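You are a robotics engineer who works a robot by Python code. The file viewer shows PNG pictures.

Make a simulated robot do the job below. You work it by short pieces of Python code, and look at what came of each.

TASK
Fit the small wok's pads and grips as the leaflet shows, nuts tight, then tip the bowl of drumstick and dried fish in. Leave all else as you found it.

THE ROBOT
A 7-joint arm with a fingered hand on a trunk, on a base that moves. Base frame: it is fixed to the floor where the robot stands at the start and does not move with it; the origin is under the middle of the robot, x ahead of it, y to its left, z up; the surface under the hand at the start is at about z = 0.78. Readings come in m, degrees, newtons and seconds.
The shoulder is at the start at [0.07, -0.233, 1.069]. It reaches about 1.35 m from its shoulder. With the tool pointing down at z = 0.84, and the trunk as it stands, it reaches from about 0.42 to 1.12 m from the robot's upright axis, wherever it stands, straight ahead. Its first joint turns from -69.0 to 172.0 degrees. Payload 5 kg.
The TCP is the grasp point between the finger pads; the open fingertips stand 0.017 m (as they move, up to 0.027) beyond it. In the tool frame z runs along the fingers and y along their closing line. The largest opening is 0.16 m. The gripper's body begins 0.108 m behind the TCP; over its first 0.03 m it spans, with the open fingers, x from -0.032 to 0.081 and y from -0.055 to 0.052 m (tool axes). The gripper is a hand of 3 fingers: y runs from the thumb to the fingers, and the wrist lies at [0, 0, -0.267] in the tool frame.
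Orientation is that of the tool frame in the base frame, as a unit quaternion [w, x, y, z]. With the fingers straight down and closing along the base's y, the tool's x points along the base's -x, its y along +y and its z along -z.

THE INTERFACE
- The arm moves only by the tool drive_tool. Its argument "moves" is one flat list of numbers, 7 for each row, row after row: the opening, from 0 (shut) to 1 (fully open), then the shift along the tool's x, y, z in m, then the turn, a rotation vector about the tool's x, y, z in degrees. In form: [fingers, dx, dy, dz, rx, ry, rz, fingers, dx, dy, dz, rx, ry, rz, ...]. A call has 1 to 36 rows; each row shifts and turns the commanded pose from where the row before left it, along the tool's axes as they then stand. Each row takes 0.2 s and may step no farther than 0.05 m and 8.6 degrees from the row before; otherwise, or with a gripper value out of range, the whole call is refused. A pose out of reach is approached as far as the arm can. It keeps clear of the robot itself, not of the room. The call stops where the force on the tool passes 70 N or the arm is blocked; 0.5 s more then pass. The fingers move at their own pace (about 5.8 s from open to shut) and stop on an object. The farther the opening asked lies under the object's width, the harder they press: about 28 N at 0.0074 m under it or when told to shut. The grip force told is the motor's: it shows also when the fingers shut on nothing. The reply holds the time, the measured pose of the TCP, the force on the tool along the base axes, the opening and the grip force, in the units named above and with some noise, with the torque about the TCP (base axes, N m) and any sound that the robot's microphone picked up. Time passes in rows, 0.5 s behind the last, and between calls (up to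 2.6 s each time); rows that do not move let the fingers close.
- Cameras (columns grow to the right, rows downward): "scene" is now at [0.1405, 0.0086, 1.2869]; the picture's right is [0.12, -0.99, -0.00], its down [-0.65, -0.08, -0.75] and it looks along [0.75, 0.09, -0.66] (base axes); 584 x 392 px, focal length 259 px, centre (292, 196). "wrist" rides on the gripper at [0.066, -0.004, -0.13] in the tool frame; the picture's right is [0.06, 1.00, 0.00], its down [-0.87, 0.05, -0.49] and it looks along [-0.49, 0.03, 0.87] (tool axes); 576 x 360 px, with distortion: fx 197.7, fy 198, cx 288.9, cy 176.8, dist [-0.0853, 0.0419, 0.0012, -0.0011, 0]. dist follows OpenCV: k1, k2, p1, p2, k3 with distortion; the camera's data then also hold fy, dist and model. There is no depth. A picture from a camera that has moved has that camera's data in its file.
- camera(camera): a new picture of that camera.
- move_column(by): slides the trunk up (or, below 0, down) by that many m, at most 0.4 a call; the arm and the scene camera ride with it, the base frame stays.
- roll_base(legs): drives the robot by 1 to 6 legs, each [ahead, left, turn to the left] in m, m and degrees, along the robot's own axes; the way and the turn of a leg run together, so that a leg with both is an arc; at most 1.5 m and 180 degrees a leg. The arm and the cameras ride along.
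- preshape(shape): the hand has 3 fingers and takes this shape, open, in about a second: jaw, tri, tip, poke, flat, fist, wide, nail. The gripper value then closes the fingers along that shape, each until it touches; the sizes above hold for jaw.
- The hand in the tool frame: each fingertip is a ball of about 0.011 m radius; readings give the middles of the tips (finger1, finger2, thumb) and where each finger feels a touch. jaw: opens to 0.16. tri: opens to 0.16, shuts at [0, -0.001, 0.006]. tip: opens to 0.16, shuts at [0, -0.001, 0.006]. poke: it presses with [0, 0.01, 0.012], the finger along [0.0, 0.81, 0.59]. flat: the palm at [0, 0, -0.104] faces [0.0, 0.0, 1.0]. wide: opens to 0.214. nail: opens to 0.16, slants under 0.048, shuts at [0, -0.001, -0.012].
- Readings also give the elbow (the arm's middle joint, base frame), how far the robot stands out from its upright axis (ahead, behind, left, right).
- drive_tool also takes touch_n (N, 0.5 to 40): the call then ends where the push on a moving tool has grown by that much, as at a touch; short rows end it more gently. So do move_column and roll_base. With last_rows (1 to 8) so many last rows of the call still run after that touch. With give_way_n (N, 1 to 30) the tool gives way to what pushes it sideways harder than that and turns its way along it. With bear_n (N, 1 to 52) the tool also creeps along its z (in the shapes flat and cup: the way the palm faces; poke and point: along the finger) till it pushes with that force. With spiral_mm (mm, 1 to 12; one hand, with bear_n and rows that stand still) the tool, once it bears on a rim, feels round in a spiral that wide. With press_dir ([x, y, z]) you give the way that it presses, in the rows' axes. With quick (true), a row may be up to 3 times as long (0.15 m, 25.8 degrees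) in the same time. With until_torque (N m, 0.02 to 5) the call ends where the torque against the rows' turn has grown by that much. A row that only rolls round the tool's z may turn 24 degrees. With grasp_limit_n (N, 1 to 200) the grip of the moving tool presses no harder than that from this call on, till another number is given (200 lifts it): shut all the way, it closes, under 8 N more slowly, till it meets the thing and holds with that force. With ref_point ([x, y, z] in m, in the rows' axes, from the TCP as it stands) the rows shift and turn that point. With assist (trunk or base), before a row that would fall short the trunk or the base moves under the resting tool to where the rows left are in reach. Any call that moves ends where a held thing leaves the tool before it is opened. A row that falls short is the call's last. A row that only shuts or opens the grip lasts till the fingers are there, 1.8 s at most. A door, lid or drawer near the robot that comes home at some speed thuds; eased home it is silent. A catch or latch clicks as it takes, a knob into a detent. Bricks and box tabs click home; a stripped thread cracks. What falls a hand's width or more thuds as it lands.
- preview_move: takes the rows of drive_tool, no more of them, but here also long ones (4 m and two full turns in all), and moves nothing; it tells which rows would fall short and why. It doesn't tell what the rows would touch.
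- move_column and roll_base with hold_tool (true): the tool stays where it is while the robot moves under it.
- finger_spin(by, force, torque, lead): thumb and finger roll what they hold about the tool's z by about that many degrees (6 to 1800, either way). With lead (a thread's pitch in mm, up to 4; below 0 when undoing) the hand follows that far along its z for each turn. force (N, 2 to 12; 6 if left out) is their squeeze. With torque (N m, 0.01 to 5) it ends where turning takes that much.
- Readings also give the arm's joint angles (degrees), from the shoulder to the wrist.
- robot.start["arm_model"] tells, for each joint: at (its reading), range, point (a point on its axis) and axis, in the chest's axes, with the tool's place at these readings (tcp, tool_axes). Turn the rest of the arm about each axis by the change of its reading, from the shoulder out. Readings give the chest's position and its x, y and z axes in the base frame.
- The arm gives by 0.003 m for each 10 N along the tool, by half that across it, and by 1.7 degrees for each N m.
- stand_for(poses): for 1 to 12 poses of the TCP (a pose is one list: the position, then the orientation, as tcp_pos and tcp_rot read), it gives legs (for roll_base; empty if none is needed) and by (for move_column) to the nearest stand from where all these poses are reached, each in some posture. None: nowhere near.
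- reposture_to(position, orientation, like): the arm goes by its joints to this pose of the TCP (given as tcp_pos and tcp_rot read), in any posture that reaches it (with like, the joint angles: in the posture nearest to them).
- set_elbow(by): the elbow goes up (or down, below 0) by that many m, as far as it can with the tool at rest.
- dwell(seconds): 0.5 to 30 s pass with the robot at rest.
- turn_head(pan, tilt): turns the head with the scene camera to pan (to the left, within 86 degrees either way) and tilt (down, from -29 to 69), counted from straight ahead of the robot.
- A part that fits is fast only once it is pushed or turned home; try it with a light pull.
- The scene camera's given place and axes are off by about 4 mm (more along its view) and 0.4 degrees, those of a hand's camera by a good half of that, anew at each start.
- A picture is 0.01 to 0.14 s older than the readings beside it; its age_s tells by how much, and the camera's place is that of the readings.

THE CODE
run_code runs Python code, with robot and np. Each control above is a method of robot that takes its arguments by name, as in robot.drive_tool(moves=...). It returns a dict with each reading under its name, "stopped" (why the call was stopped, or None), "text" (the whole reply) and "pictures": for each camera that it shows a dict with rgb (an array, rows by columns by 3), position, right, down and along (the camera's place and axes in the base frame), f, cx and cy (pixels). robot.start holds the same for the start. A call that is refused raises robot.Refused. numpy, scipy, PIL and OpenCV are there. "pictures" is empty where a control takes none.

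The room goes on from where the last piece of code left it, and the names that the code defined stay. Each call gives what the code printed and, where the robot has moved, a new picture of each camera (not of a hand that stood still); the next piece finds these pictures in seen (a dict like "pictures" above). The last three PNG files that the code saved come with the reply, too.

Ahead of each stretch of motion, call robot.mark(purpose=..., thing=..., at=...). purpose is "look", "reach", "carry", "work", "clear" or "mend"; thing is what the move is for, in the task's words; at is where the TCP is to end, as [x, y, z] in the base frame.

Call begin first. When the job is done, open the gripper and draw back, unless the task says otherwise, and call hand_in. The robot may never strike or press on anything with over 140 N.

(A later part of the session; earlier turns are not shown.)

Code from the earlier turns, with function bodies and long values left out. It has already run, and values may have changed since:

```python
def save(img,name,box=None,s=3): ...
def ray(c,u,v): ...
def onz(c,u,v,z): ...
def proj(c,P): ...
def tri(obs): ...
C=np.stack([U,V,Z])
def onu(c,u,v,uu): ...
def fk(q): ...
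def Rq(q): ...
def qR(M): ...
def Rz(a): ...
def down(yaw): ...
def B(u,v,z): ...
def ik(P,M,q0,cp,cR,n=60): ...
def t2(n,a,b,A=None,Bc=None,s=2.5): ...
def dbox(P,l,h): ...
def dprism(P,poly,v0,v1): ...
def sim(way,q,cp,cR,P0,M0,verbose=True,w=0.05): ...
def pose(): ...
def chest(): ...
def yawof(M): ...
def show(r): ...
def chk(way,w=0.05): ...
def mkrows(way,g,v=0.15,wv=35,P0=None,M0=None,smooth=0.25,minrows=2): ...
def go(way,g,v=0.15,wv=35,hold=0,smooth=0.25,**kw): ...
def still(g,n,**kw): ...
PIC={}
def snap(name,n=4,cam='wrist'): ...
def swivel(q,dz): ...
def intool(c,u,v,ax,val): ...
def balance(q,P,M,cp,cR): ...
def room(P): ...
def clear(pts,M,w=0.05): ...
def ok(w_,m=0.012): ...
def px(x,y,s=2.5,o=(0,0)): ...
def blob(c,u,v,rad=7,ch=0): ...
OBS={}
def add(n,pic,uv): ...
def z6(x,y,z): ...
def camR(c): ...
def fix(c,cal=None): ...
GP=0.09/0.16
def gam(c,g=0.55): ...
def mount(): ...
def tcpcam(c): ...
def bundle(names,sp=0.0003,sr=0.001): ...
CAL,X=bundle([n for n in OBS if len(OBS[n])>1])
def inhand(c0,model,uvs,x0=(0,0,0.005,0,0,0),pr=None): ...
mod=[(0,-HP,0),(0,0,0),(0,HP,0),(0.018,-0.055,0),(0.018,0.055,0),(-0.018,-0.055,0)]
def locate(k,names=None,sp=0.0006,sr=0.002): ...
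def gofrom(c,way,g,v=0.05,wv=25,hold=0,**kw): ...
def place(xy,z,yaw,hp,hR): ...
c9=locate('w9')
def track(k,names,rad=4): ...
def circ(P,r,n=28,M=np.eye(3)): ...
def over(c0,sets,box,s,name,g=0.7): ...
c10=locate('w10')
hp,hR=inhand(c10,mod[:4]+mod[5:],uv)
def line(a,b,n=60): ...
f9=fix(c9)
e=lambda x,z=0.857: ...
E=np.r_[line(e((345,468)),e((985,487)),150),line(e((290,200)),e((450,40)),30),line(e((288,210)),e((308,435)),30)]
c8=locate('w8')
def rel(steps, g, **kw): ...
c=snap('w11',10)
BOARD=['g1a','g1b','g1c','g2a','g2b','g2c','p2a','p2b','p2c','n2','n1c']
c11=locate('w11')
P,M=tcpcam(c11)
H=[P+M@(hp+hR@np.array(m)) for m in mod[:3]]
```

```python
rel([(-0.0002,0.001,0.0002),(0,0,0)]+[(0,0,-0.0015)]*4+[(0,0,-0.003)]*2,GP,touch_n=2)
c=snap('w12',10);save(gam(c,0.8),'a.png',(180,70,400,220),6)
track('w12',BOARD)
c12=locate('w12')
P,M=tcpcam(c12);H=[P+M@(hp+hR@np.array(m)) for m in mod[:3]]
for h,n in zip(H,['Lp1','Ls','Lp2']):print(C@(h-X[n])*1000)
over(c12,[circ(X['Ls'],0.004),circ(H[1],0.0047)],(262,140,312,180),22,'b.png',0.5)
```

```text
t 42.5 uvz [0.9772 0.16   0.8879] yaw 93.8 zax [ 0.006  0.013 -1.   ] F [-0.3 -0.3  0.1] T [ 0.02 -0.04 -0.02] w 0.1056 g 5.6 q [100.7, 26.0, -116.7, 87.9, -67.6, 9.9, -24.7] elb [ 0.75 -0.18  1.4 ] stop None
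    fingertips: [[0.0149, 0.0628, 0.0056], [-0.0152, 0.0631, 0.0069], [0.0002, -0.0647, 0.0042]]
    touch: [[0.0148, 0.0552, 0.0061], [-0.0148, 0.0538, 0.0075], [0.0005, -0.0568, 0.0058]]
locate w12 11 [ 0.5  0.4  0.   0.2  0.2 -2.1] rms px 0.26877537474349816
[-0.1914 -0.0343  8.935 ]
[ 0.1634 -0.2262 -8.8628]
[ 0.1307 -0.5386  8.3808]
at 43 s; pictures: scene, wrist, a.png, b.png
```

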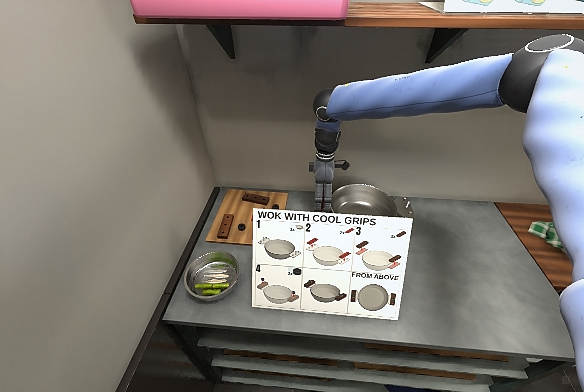

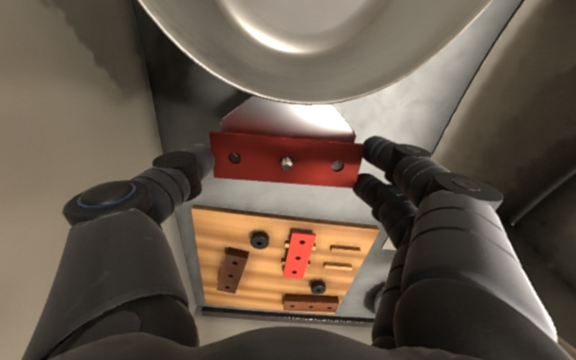

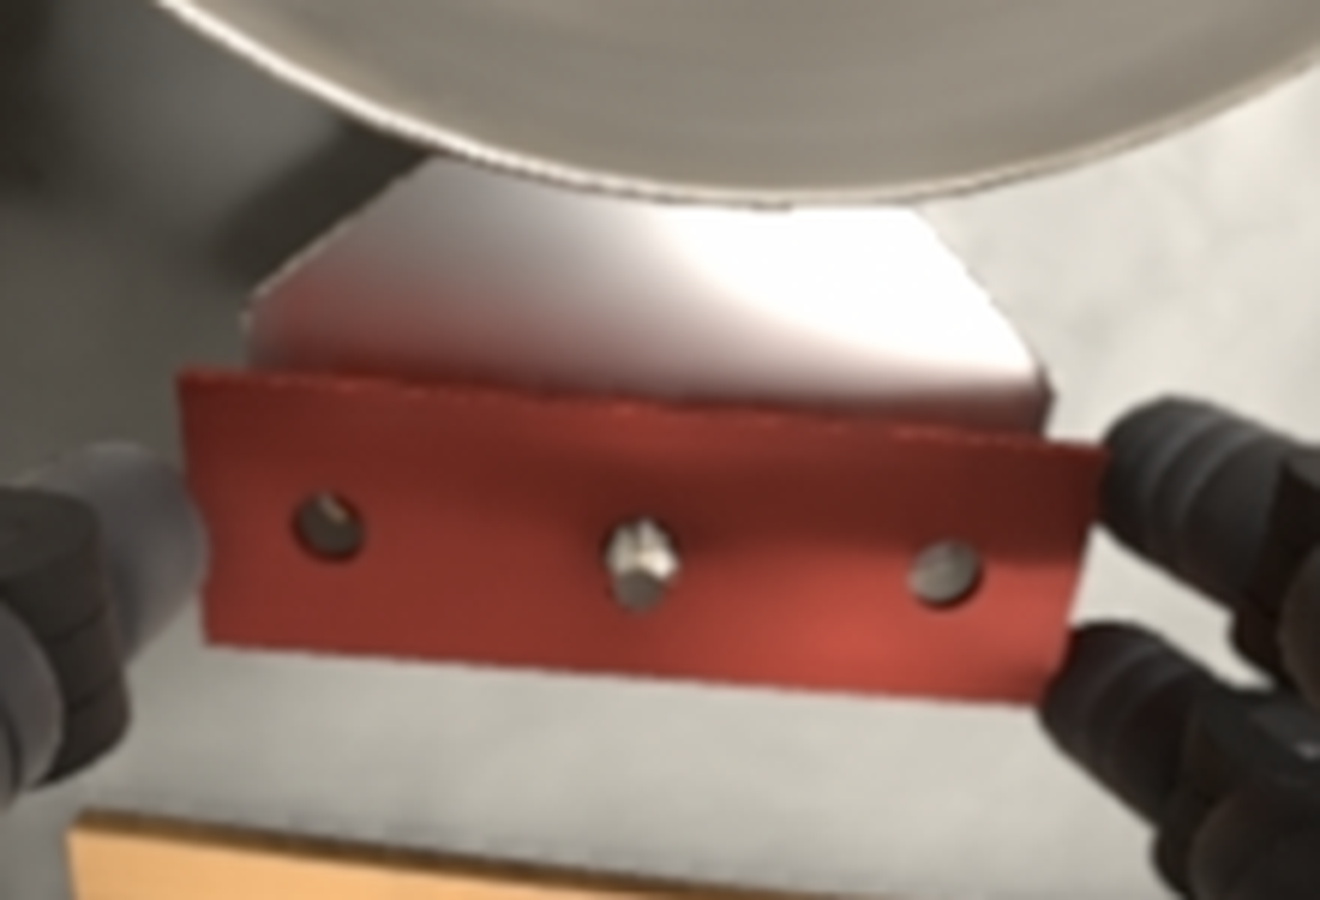

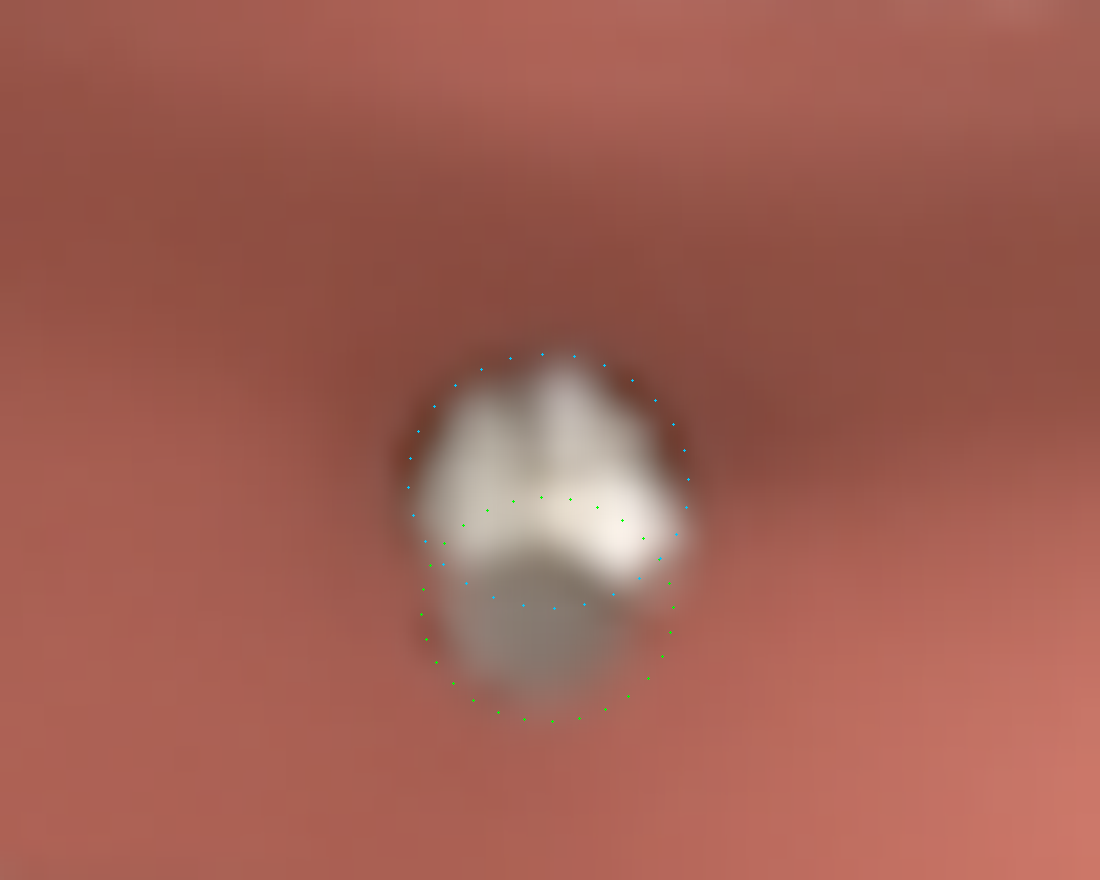

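```python
add('Ls','w12',px(541,628,22,(262,140)))
rel([(0,0.0002,-0.002,-0.3)]+[(0,0,-0.002)]*4+[(0,0,-0.003)]*3+[(0,0,-0.0012)]*6,GP,touch_n=2)
c=snap('w13',10);save(gam(c,0.8),'a.png',(180,70,400,220),6)
track('w13',BOARD)
c13=locate('w13')
P,M=tcpcam(c13);H=[P+M@(hp+hR@np.array(m)) for m in mod[:3]]
for h,n in zip(H,['Lp1','Ls','Lp2']):print(C@(h-X[n])*1000,h[2])
```

```text
t 45.2 uvz [0.9764 0.1589 0.8675] yaw 93.8 zax [ 0.006  0.013 -1.   ] F [-0.3 -0.2 -0.5] T [-0.03  0.04 -0.03] w 0.1056 g 5.9 q [99.2, 25.8, -116.9, 87.2, -66.8, 9.0, -24.9] elb [ 0.75 -0.18  1.39] stop stopped in row 11: the force on the tool changed by as much as was asked; the commanded pose now lies on the row's line, as far along as the tool got
    fingertips: [[0.0149, 0.0628, 0.0056], [-0.0152, 0.0631, 0.0069], [0.0002, -0.0647, 0.0042]]
    touch: [[0.0141, 0.0552, 0.0068], [-0.0162, 0.0543, 0.007], [0.0004, -0.056, 0.006]]
    stopped in row 11: the force on the tool changed by as much as was asked; the commanded pose now lies on the row's line, as far along as the tool got
locate w13 11 [ 0.3  0.1  0.5  2.1  0.2 -0.5] rms px 0.19276263115081413
[ -0.1294   0.0347 -10.7204] 0.8622567707224016
[  0.225   -0.147  -28.5102] 0.8619876262252452
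[  0.1918  -0.4494 -11.2587] 0.8617184817280887
at 45 s; pictures: scene, wrist, a.png
```

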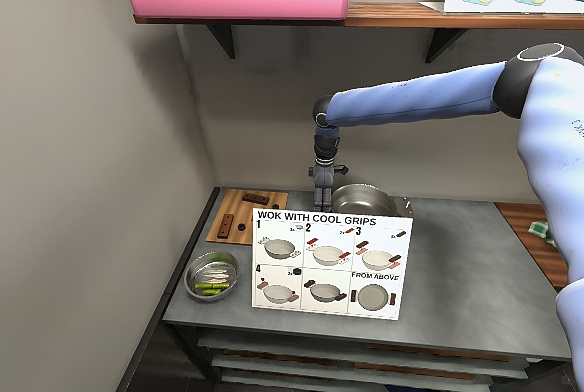

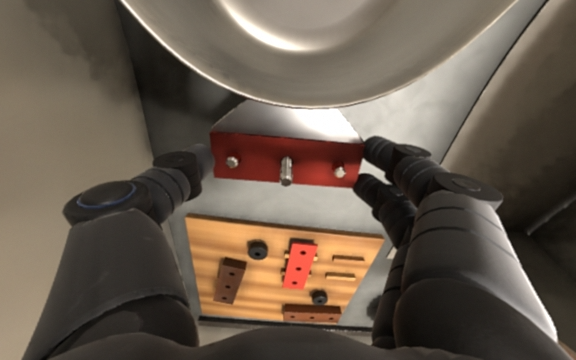

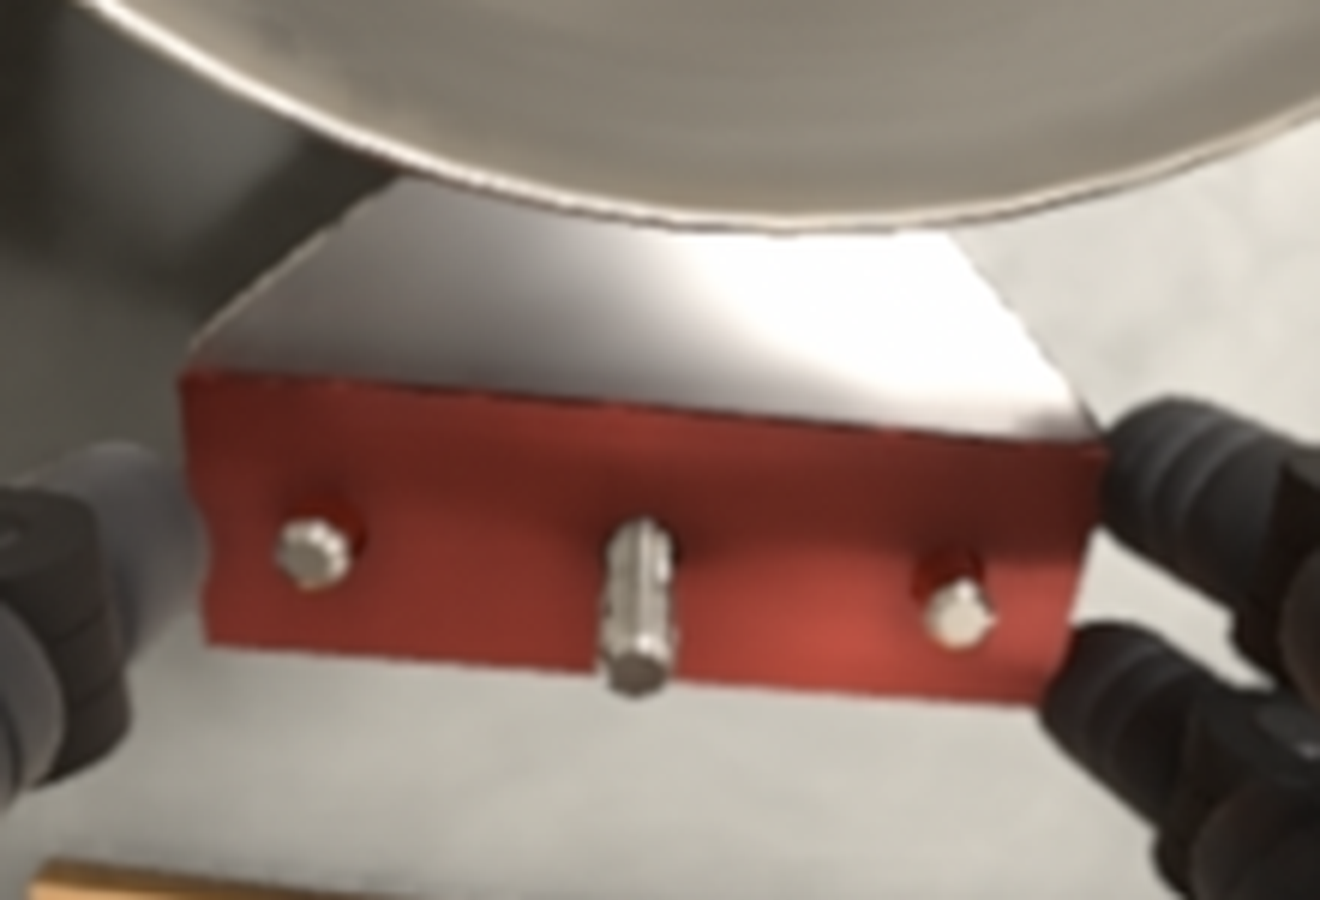

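```python
add('Ls','w13',px(635,673,6,(180,70)));add('Lp1','w13',px(308,560,6,(180,70)));add('Lp2','w13',px(961,622,6,(180,70)));add('Lp2','w9',px(946,380,6,(180,50)))
robot.mark(purpose="clear",thing="first pad",at=list(B(0.976,0.2,0.885)))
GO=0.121/0.16
still(GO,1)
robot.mark(purpose="reach",thing="second pad",at=list(B(0.9345,0.3630,0.8093)))
way=[(B(0.976,0.165,0.885),down(93)),(B(0.974,0.21,0.885),down(96)),(B(0.9345,0.3628,0.85),down(179)),(B(0.9345,0.3628,0.833),down(179))]
w_,_=chk(way,0.12)
if ok(w_,0.015):
    go(way,GO,v=0.09,wv=38,hold=1)
    c=snap('w14',8);save(gam(c,0.8),'a.png',None,2.5)
    print(C@tcpcam(c)[0])
```

```text
t 46.6 uvz [0.9766 0.1588 0.8676] yaw 93.8 zax [ 0.006  0.013 -1.   ] F [-0.2 -0.1 -1.1] T [-0.03 -0.04  0.03] w 0.1203 g 0.1 q [99.2, 25.8, -116.9, 87.2, -66.8, 8.9, -25.0] elb [ 0.75 -0.18  1.39] stop None
    mean force: [-0.01, 0.38, -0.07]
    fingertips: [[0.0148, 0.0712, 0.0053], [-0.0147, 0.0712, 0.0068], [0.0001, -0.0728, 0.005]]
[0.976 0.165 0.885] [ 100.   25. -117.   86.  -68.   10.  -24.] e0.0001 elb [ 0.76 -0.17  1.39] {}
[0.974 0.21  0.885] [ 100.   21. -116.   84.  -68.   11.  -25.] e0.0000 elb [ 0.76 -0.13  1.39] {}
[0.934 0.363 0.85 ] [ 102.    4. -127.   80.  -56.   18.  -94.] e0.0000 elb [0.77 0.02 1.42] {'tray': (0.048, 'fore')}
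[0.934 0.363 0.833] [ 101.    4. -127.   80.  -56.   17.  -94.] e0.0000 elb [0.77 0.03 1.41] {}
t 50.4 uvz [0.9346 0.3641 0.8325] yaw 178.8 zax [ 0.001 -0.004 -1.   ] F [0.1 0.4 0.2] T [-0.03 -0.04  0.01] w 0.1206 g 0.1 q [101.6, 4.1, -127.0, 80.3, -56.2, 16.8, -93.7] elb [0.77 0.03 1.41] stop None
    fingertips: [[0.0148, 0.0712, 0.0053], [-0.0147, 0.0712, 0.0068], [0.0001, -0.0728, 0.005]]
[0.9351 0.363  0.8332]
at 50 s; pictures: scene, wrist, a.png
```

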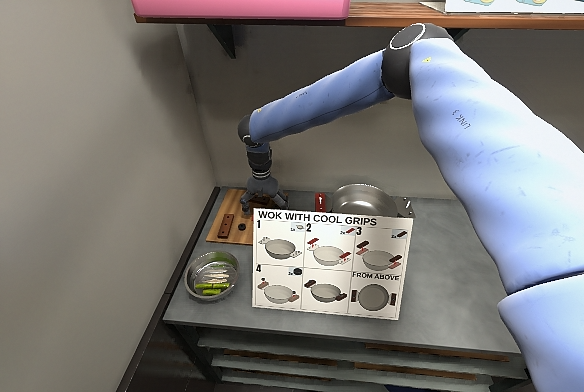

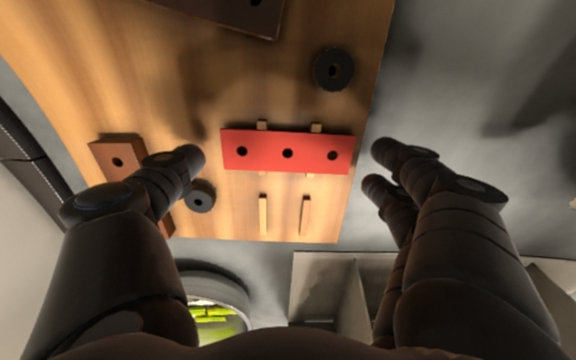

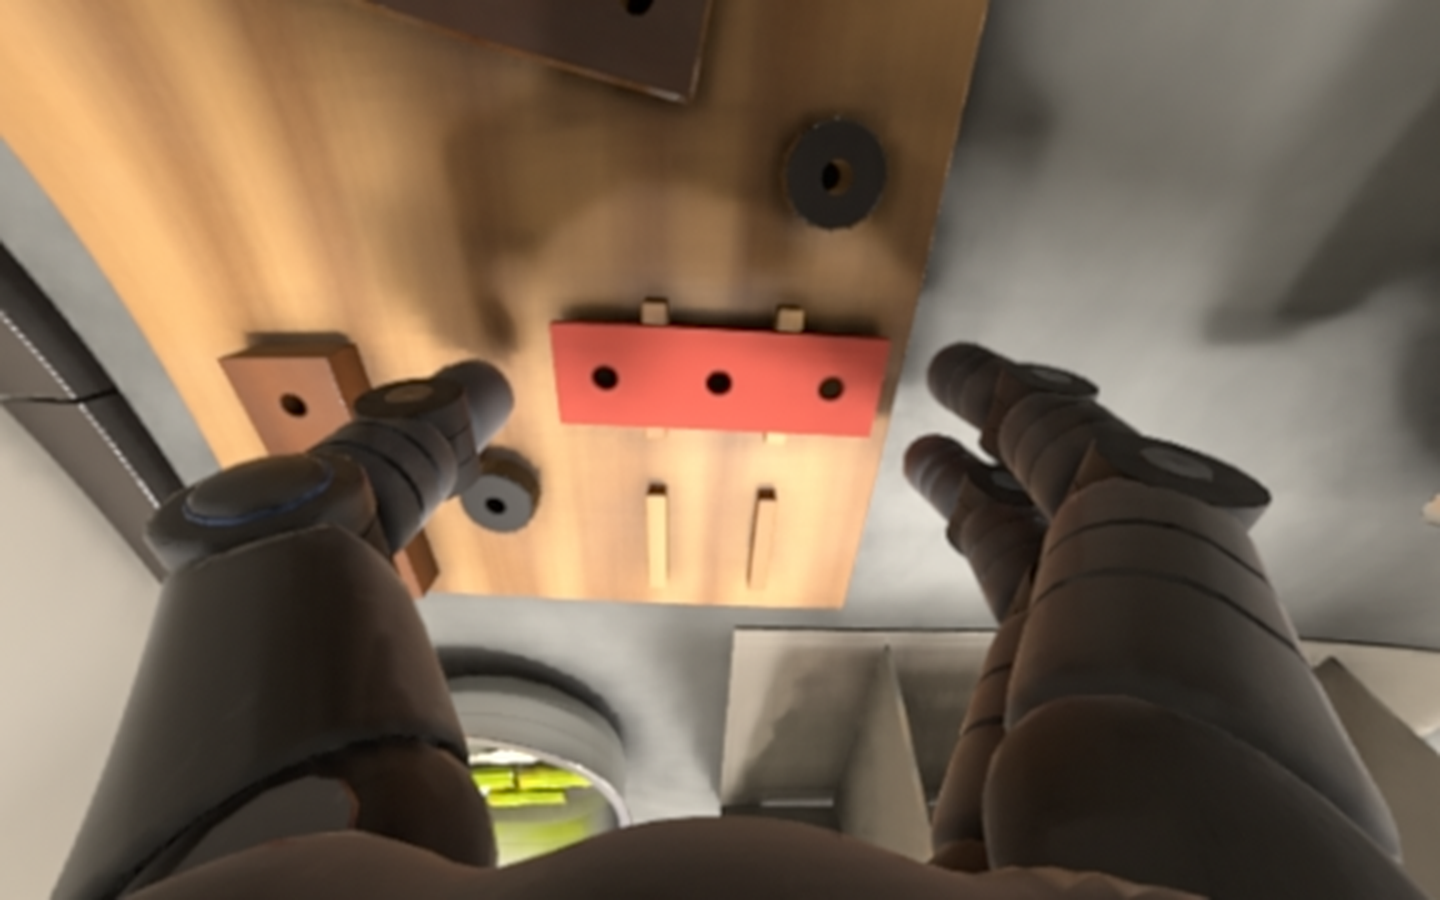

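```python
track('w14',['p2a','p2b','p2c','g1c','n1c'],8);add('n2','w14',px(836,177));add('bd','w14',px(843,609));add('lf','w14',px(734,628))
c14=locate('w14');print(C@tcpcam(c14)[0])
r=gofrom(c14,[(B(0.9345,0.3625,0.8097),down(179))],GO,v=0.03,touch_n=4)
if not r['stopped']:
    still(GP,3,grasp_limit_n=6)
c=snap('w15',8);save(gam(c),'a.png',(140,90,440,240),5);print(C@tcpcam(c)[0])
```

```text
locate w14 8 [-0.5 -0.1  0.4  0.9 -0.6  0.5] rms px 0.3159230418585012
[0.9351 0.3636 0.8328]
t 52.0 uvz [0.9335 0.3626 0.8084] yaw 179.2 zax [-0.001  0.004 -1.   ] F [ 0.   0.  -0.5] T [-0.02  0.    0.03] w 0.1206 g 0.0 q [99.9, 4.2, -127.5, 79.5, -54.9, 15.9, -94.6] elb [0.77 0.03 1.4 ] stop None
    fingertips: [[0.0148, 0.0712, 0.0053], [-0.0147, 0.0712, 0.0068], [0.0001, -0.0728, 0.005]]
t 53.2 uvz [0.9342 0.3621 0.8091] yaw 179.2 zax [-0.     0.002 -1.   ] F [ 0.7 -3.   0.6] T [-0.07 -0.03 -0.03] w 0.1055 g 6.0 q [100.0, 4.2, -127.5, 79.5, -55.0, 15.9, -94.6] elb [0.76 0.03 1.39] stop None
    mean force: [-0.68, -0.92, 0.0]
    fingertips: [[0.0156, 0.0632, 0.0062], [-0.0145, 0.0635, 0.0056], [0.0001, -0.0659, 0.0049]]
    touch: [[0.0157, 0.0592, 0.0122], [-0.015, 0.0581, 0.0103], [0.0, -0.0555, 0.0057]]
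[0.9357 0.3631 0.8095]
at 53 s; pictures: scene, wrist, a.png
```

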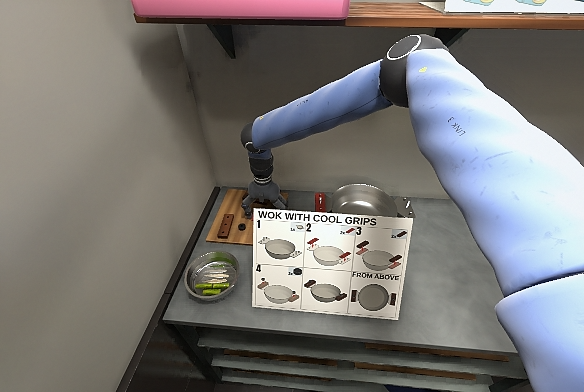

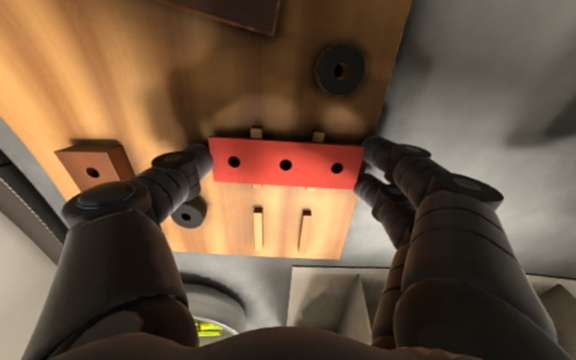

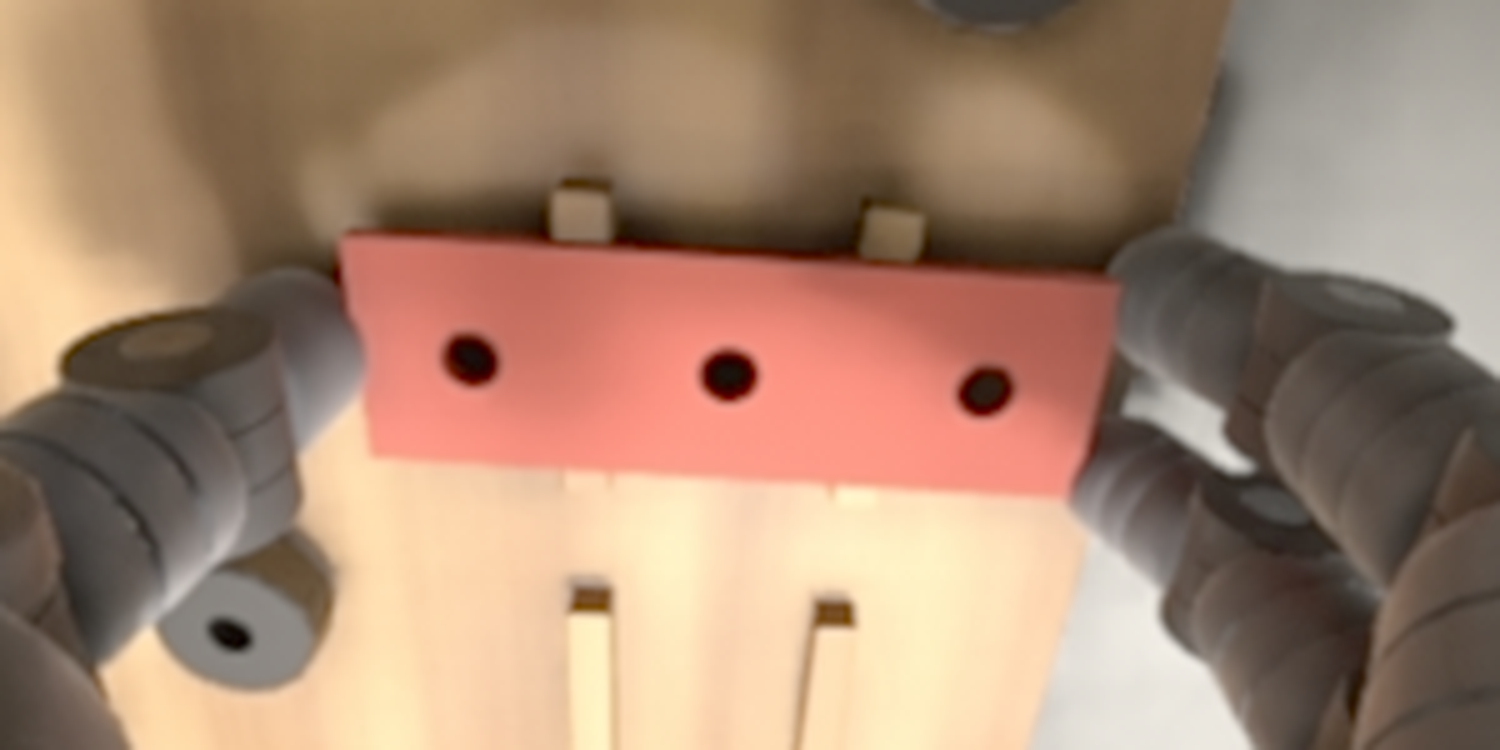

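```python
robot.mark(purpose="carry",thing="second pad to the wok's right ear",at=list(B(0.988,-0.169,0.868)))
way=[(B(0.935,0.3625,0.845),down(179)),(B(0.97,0.25,0.92),down(125)),(B(0.98,0.1,0.92),down(92)),(B(0.985,-0.085,0.915),down(92))]
w_,_=chk(way,0.11)
if ok(w_,0.015):
    r=go(way,GP,v=0.09,wv=30,hold=1)
    c=snap('w16',8);save(gam(c,1),'a.png',(180,0,400,100),6)
    if not r['stopped']:
        go([(B(0.987,-0.138,0.912),down(92))],GP,v=0.07,hold=1)
        c=snap('w17',8);save(gam(c,1),'b.png',(180,50,400,200),6);save(gam(PIC['w16'],0.8),'c.png',None,2.5)
```

```text
[0.935 0.363 0.845] [ 102.    4. -127.   80.  -56.   18.  -94.] e0.0000 elb [0.77 0.02 1.41] {}
[0.97 0.25 0.92] [ 104.   17. -119.   84.  -67.   15.  -50.] e0.0000 elb [ 0.76 -0.1   1.43] {'shelf': (0.037, 'fore')}
[0.98 0.1  0.92] [ 103.   31. -117.   89.  -70.   12.  -27.] e0.0000 elb [ 0.74 -0.23  1.42] {'shelf': (0.038, 'fore')}
[ 0.985 -0.085  0.915] [ 106.   44. -122.   90.  -69.   11.  -40.] e0.0000 elb [ 0.68 -0.35  1.42] {'shelf': (0.047, 'fore'), 'back': (0.047, 'fing')}
t 60.5 uvz [ 0.9843 -0.0846  0.9135] yaw 91.8 zax [-0.001 -0.002 -1.   ] F [-0.4 -0.1 -0.9] T [-0.02  0.01 -0.01] w 0.1038 g 6.3 q [106.5, 44.1, -122.4, 90.9, -69.1, 11.0, -38.7] elb [ 0.68 -0.34  1.42] stop None
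    fingertips: [[0.0151, 0.0619, 0.0051], [-0.0151, 0.062, 0.0053], [0.0003, -0.0672, 0.0052]]
    touch: [[0.0149, 0.0529, 0.0058], [-0.0153, 0.0528, 0.0067], [0.0004, -0.0562, 0.0065]]
t 61.9 uvz [ 0.986  -0.1391  0.9132] yaw 91.8 zax [-0.002  0.001 -1.   ] F [-0.1  0.1  0.1] T [ 0.04 -0.01  0.  ] w 0.1038 g 6.0 q [106.9, 47.6, -123.1, 89.6, -69.6, 11.0, -43.5] elb [ 0.65 -0.37  1.42] stop None
    fingertips: [[0.0151, 0.0619, 0.0051], [-0.0151, 0.062, 0.0053], [0.0003, -0.0672, 0.0052]]
    touch: [[0.0153, 0.053, 0.0067], [-0.0143, 0.0536, 0.0061], [-0.0006, -0.0576, 0.0056]]
at 62 s; pictures: scene, wrist, a.png, b.png, c.png
```

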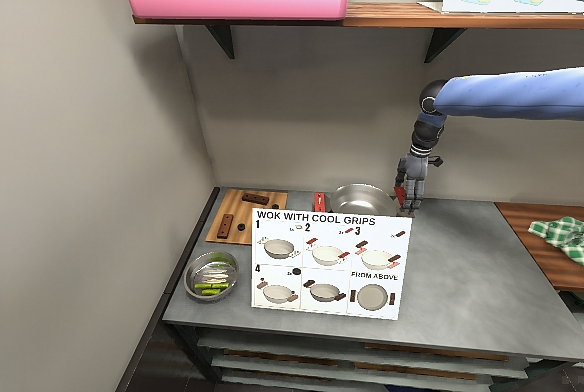

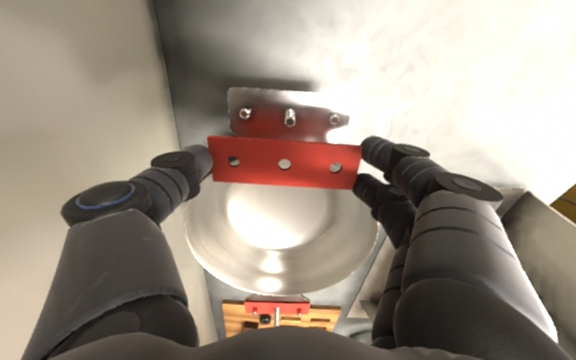

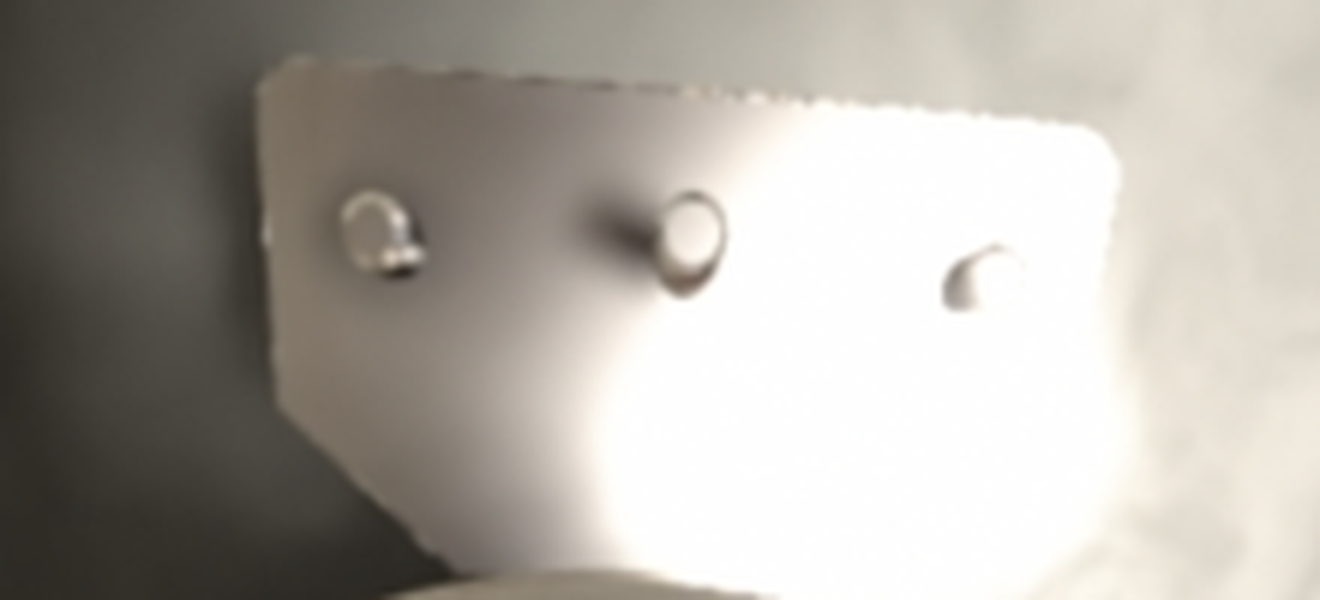

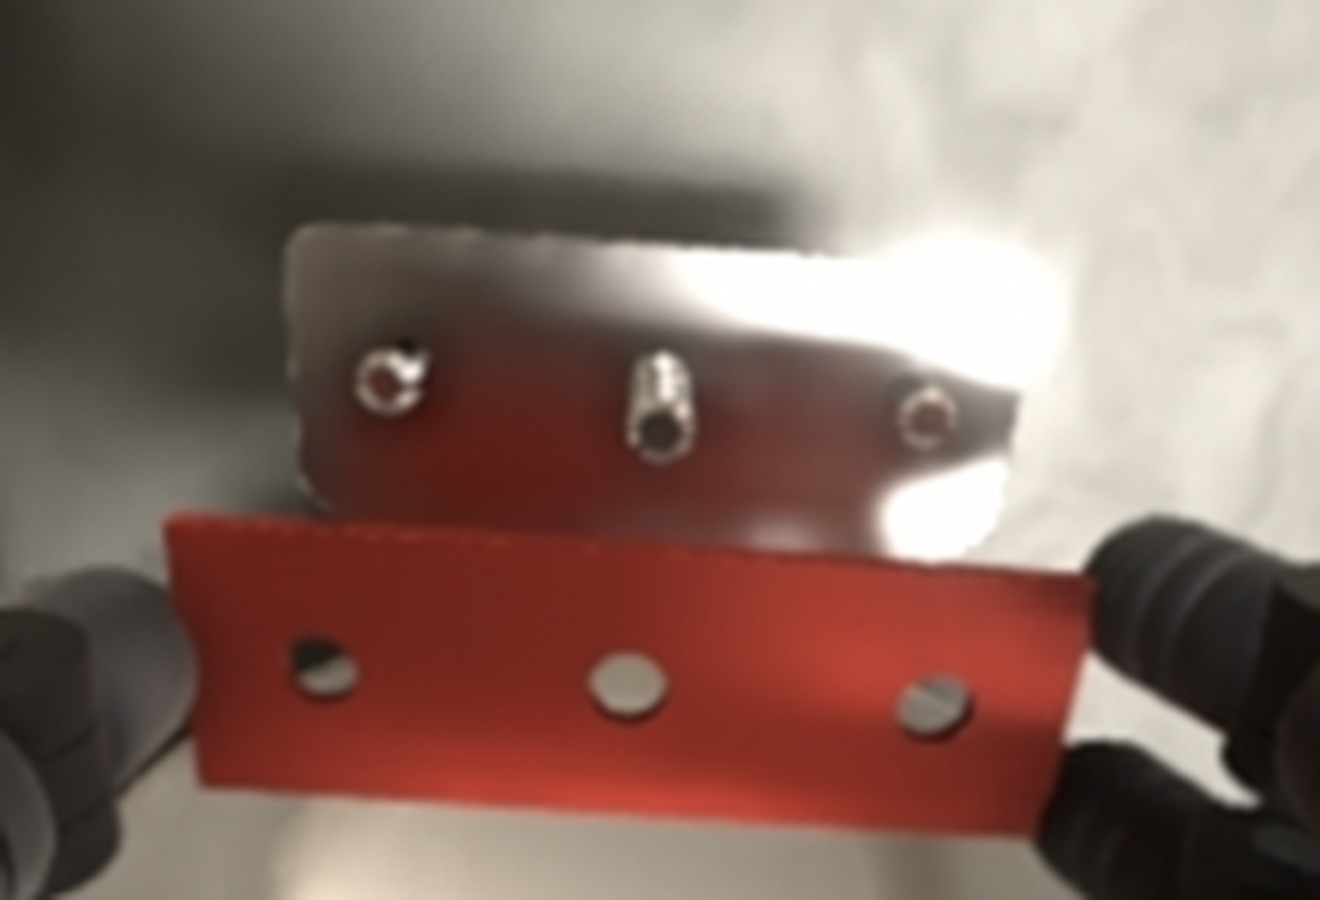

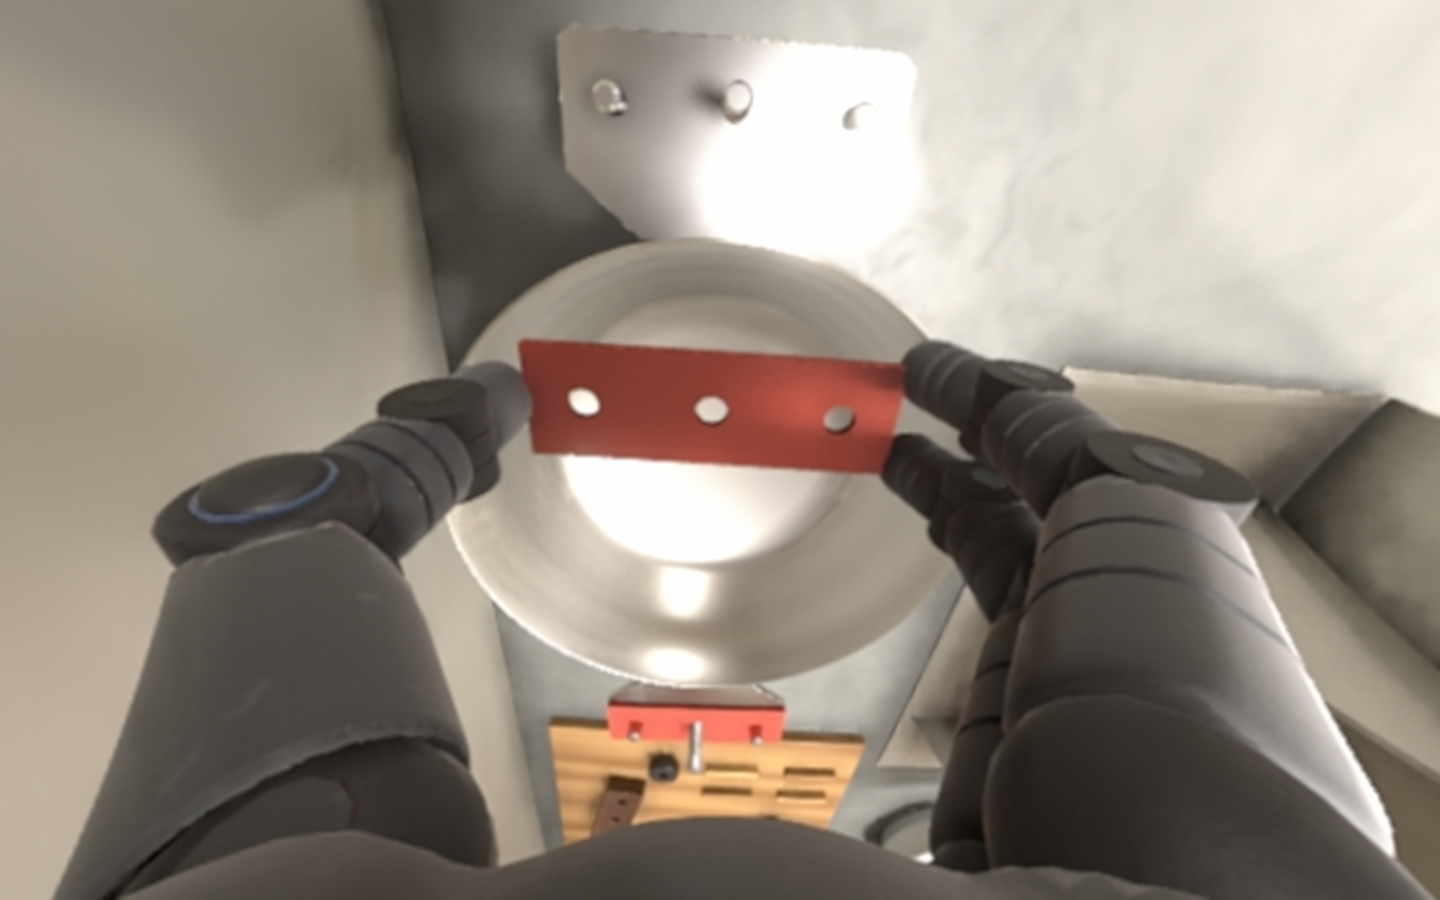

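```python
CAL,X=bundle([n for n in OBS if len(OBS[n])>1])
for n in ('Ls','Lp1','Lp2','n2','n1c','g1a','g1b','g1c','g2a','g2b','g2c'):print(n,C@X[n])
a16=dict(Rs=(692,230),Rp1=(371,228),Rp2=(995,279));a17=dict(Rs=(661,431),Rp1=(386,384),Rp2=(929,419))
for n,m in (('Rs','Ls'),('Rp1','Lp1'),('Rp2','Lp2')):
    add(n,'w16',px(*a16[n],6,(180,0)));add(n,'w17',px(*a17[n],6,(180,50)))
    zz=X['Ls'][2] if n=='Rs' else (X['Lp1'][2]+X['Lp2'][2])/2
    t=tri([(fix(PIC[k]),*OBS[n][k]) for k in ('w16','w17')]);print(n,C@t[0],[C@onz(fix(PIC[k]),*OBS[n][k],zz) for k in ('w16','w17')])
    X[n]=onz(fix(PIC['w17']),*OBS[n]['w17'],zz)
uv=[px(*x,6,(180,50)) for x in [(323,670),(629,688),(935,709),(164,521),(1096,579),(200,785)]]
hp,hR=inhand(PIC['w17'],mod,uv)
def yawline(a,b):
    y=C@(b-a);return np.degrees(np.arctan2(-y[0],y[1]))
print(yawline(X['Rp1'],X['Rp2']),yawline(X['Lp1'],X['Lp2']),yawline(X['Rs'],X['Ls']),np.linalg.norm(X['Rs']-X['Ls']))
```

```text
cal [ 0.0017  0.0002  0.0041 -0.0003 -0.0009 -0.0006] sd [0.0005 0.0006 0.0009 0.0013 0.0018 0.0017] cost 60.25821213290551 373
{'w10': array([-0.1,  0.4, -0.1, -1.9, -0.5, -0.5]), 'w11': array([ 0.2, -0.1,  0.1,  1.3,  0.6, -0.3]), 'w12': array([ 0.2, -0.1, -0.1, -0.3,  0.3, -0.9]), 'w13': array([ 0.1,  0.1,  0.2,  2.5, -0.1,  0.2]), 'w14': array([-0.4, -0.2,  0.1,  0.4, -0.5,  0.4]), 'w2': array([0.1, 0. , 0. , 0. , 0.3, 0.1]), 'w3': array([-0. , -0.1, -0.1, -0.5,  0.1,  0.3]), 'w4': array([ 0. ,  0.8, -0.2, -0.4, -0.4,  0.1]), 'w5': array([ 0.5,  0. ,  0.4, -0.5,  0.4,  0.6]), 'w6': array([-0.1, -0.3, -0.4,  0.6,  0.1, -0.5]), 'w7': array([ 0.1,  0.1,  0.1, -0.1,  0.2, -0. ]), 'w8': array([ 0. , -0.1,  0. ,  0.2, -0.1,  0.7]), 'w9': array([-0.7,  0. ,  0. , -0.2, -0.4, -0.4])}
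Ls [0.977  0.1588 0.8904]
Lp1 [1.0155 0.1602 0.8717]
Lp2 [0.939  0.1574 0.8726]
n2 [0.9984 0.3333 0.8086]
n1c [0.8829 0.4473 0.8078]
g1a [0.8473 0.5072 0.8096]
g1b [0.8851 0.509  0.809 ]
g1c [0.9231 0.5108 0.8084]
g2a [1.0359 0.3868 0.809 ]
g2b [1.0436 0.4238 0.809 ]
g2c [1.0512 0.4613 0.8088]
Rs [ 0.9865 -0.1657  0.89  ] [array([ 0.9866, -0.1656,  0.8904]), array([ 0.9864, -0.1658,  0.8904])]
Rp1 [ 1.0247 -0.1645  0.8723] [array([ 1.0248, -0.1645,  0.8722]), array([ 1.0246, -0.1645,  0.8722])]
Rp2 [ 0.9484 -0.1667  0.8713] [array([ 0.9489, -0.1666,  0.8722]), array([ 0.9483, -0.1668,  0.8722])]
in hand [-0.0007 -0.0017  0.0059] [0.2599 0.0646 0.385 ] [-0.3 -0.1  0.  -0.1 -0.5 -0.4  0.2 -0.1  0.4  0.3  0.1  0.4]
91.75832292951544 92.03545226744532 1.660648522830801 0.3247209135271182
at 62 s; pictures: none, as the robot has not moved
```

```python
tg=place(X['Rs'],0.8904+0.0065,91.75,hp,hR);print(C@tg[0],yawof(tg[1]))
gofrom(PIC['w17'],[(tg[0]+[0,0,0.005],tg[1]),tg],GP,v=0.04,hold=2)
c=snap('w18',10);print(C@tcpcam(c)[0])
ZE=0.858
f16=fix(PIC['w16']);f17=fix(PIC['w17'])
e17=lambda x:onz(f17,*px(*x,6,(180,50)),ZE)
ER=np.r_[line(e17((310,224)),e17((850,257)),60),line(e17((285,250)),e17((297,480)),25),line(e17((1020,395)),e17((1002,525)),15)]
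P,M=tcpcam(c);H=[P+M@(hp+hR@np.array(m)) for m in mod[:3]]
for h,n in zip(H,['Rp1','Rs','Rp2']):print(C@(h-X[n])*1000)
over(c,[ER,circ(X['Rs'],0.004)],(210,100,360,190),9,'a.png',0.9)
over(PIC['w17'],[ER,circ(X['Rs'],0.004)],(210,70,360,160),9,'b.png',0.9)
```

```text
[ 0.9847 -0.1665  0.9028] 92.13513089122632
t 63.5 uvz [ 0.9856 -0.1671  0.9014] yaw 92.3 zax [ 0.  0. -1.] F [-0.3 -1.1  0. ] T [-0.01 -0.   -0.02] w 0.1038 g 5.7 q [106.9, 49.0, -124.8, 88.7, -68.4, 11.1, -46.2] elb [ 0.64 -0.38  1.41] stop None
    mean force: [0.19, -0.12, 0.18]
    fingertips: [[0.0151, 0.0619, 0.0051], [-0.0151, 0.062, 0.0053], [0.0003, -0.0672, 0.0052]]
    touch: [[0.014, 0.0534, 0.0057], [-0.0151, 0.0534, 0.0061], [-0.0005, -0.0574, 0.0061]]
[ 0.985  -0.1664  0.9023]
[ 0.0323  0.1198 24.411 ]
[0.3245 0.1665 5.9626]
[ 0.3729 -0.0358 24.0754]
at 64 s; pictures: scene, wrist, a.png, b.png
```

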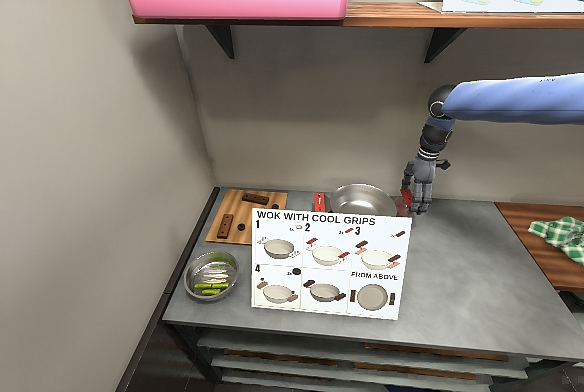

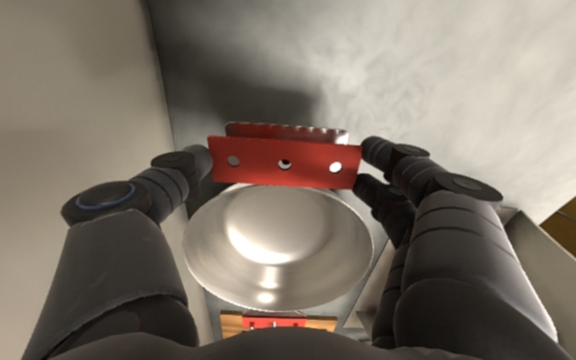

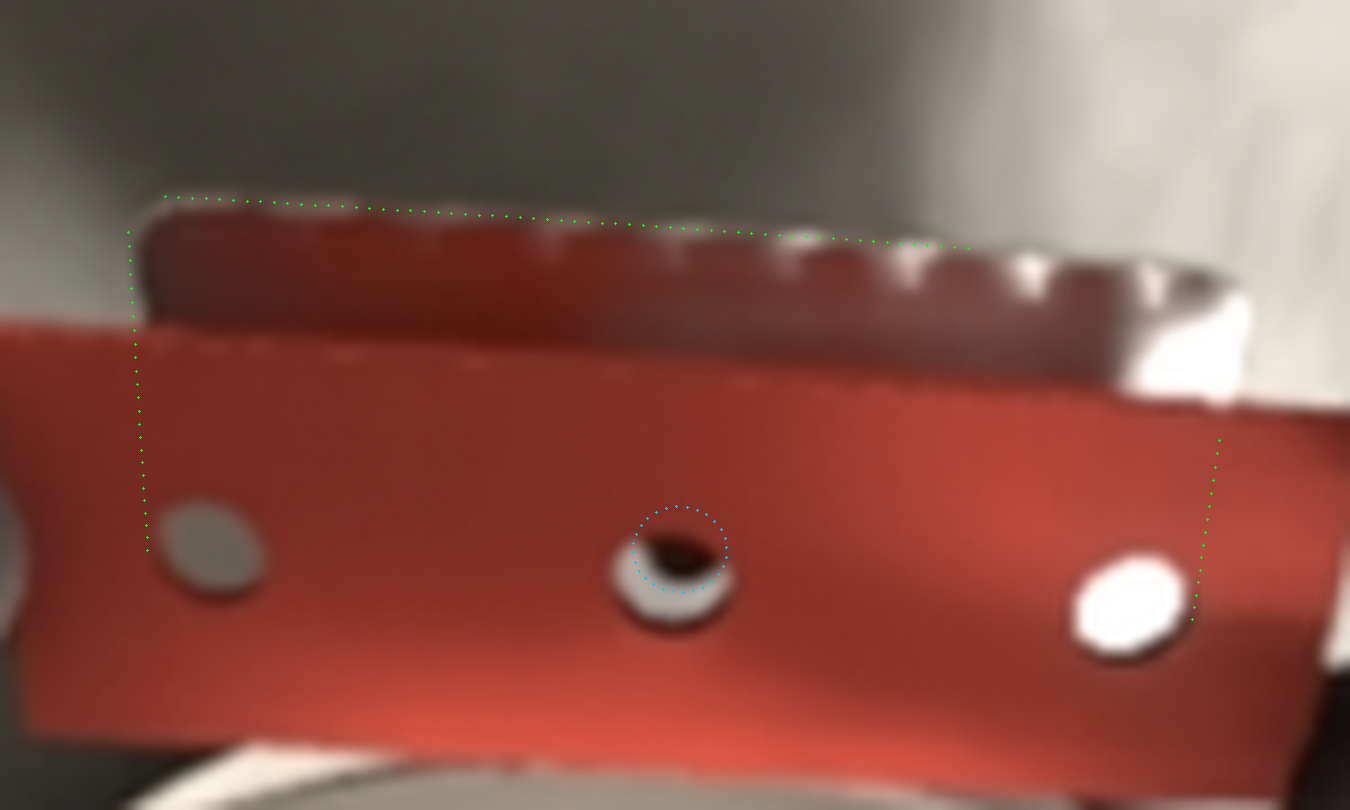

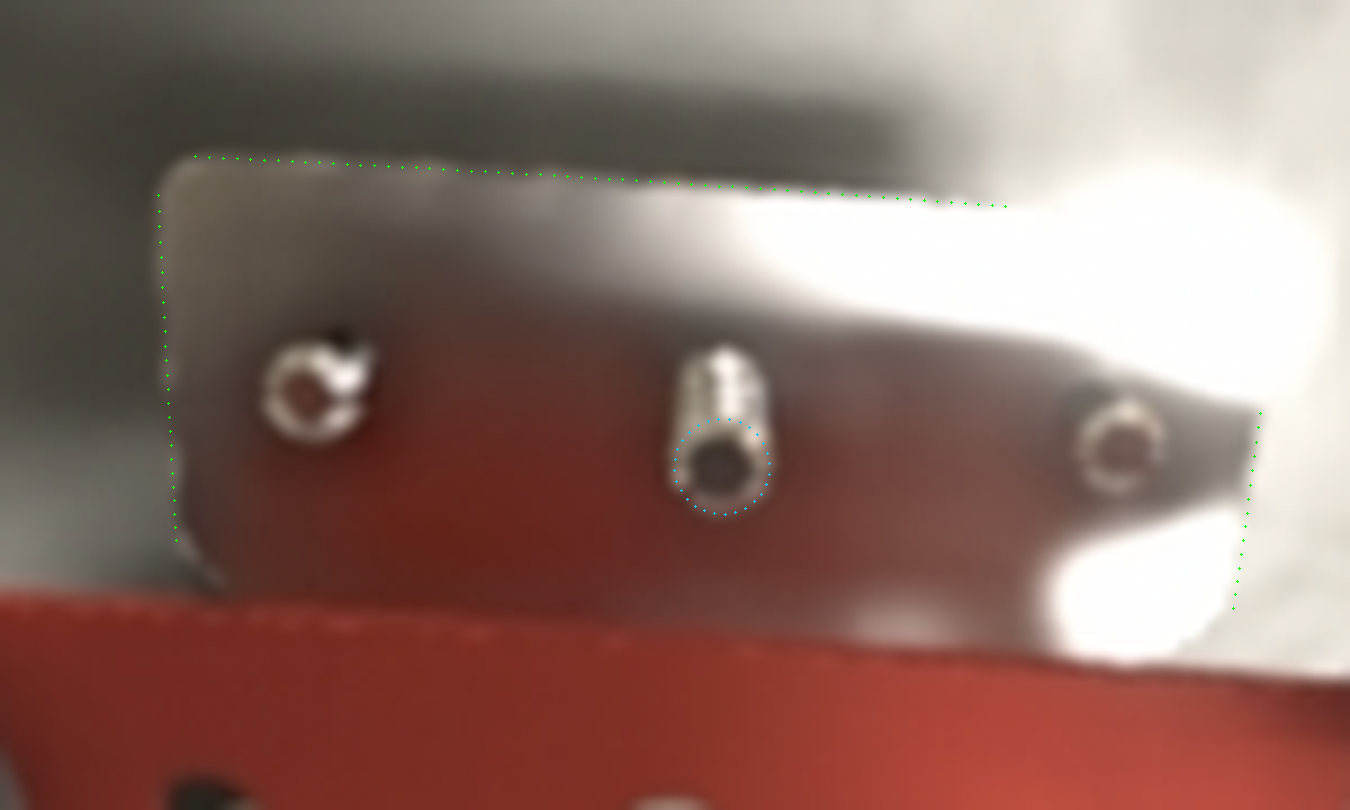

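```python
rel([(-0.0004,-0.0001,-0.0015)]+[(0,0,-0.002)]*3+[(0,0,-0.004)]*3+[(0,0,-0.003)]*4+[(0,0,-0.0013)]*5,GP,touch_n=2)
c=snap('w19',10);save(gam(c,0.8),'a.png',(180,70,400,220),6);print(C@tcpcam(c)[0])
```

```text
t 67.3 uvz [ 0.9843 -0.1663  0.8665] yaw 92.3 zax [ 0.  0. -1.] F [-0.4  0.4 -0.1] T [-0.01  0.01  0.  ] w 0.1038 g 6.2 q [104.0, 48.7, -124.7, 87.9, -66.3, 9.7, -46.3] elb [ 0.65 -0.38  1.39] stop stopped in row 16: the force on the tool changed by as much as was asked; the commanded pose now lies on the row's line, as far along as the tool got
    fingertips: [[0.0151, 0.0619, 0.0051], [-0.0151, 0.062, 0.0053], [0.0003, -0.0672, 0.0052]]
    touch: [[0.0147, 0.0533, 0.0075], [-0.015, 0.0529, 0.0068], [-0.0006, -0.0564, 0.0049]]
    stopped in row 16: the force on the tool changed by as much as was asked; the commanded pose now lies on the row's line, as far along as the tool got
[ 0.9848 -0.1649  0.8675]
at 67 s; pictures: scene, wrist, a.png
```

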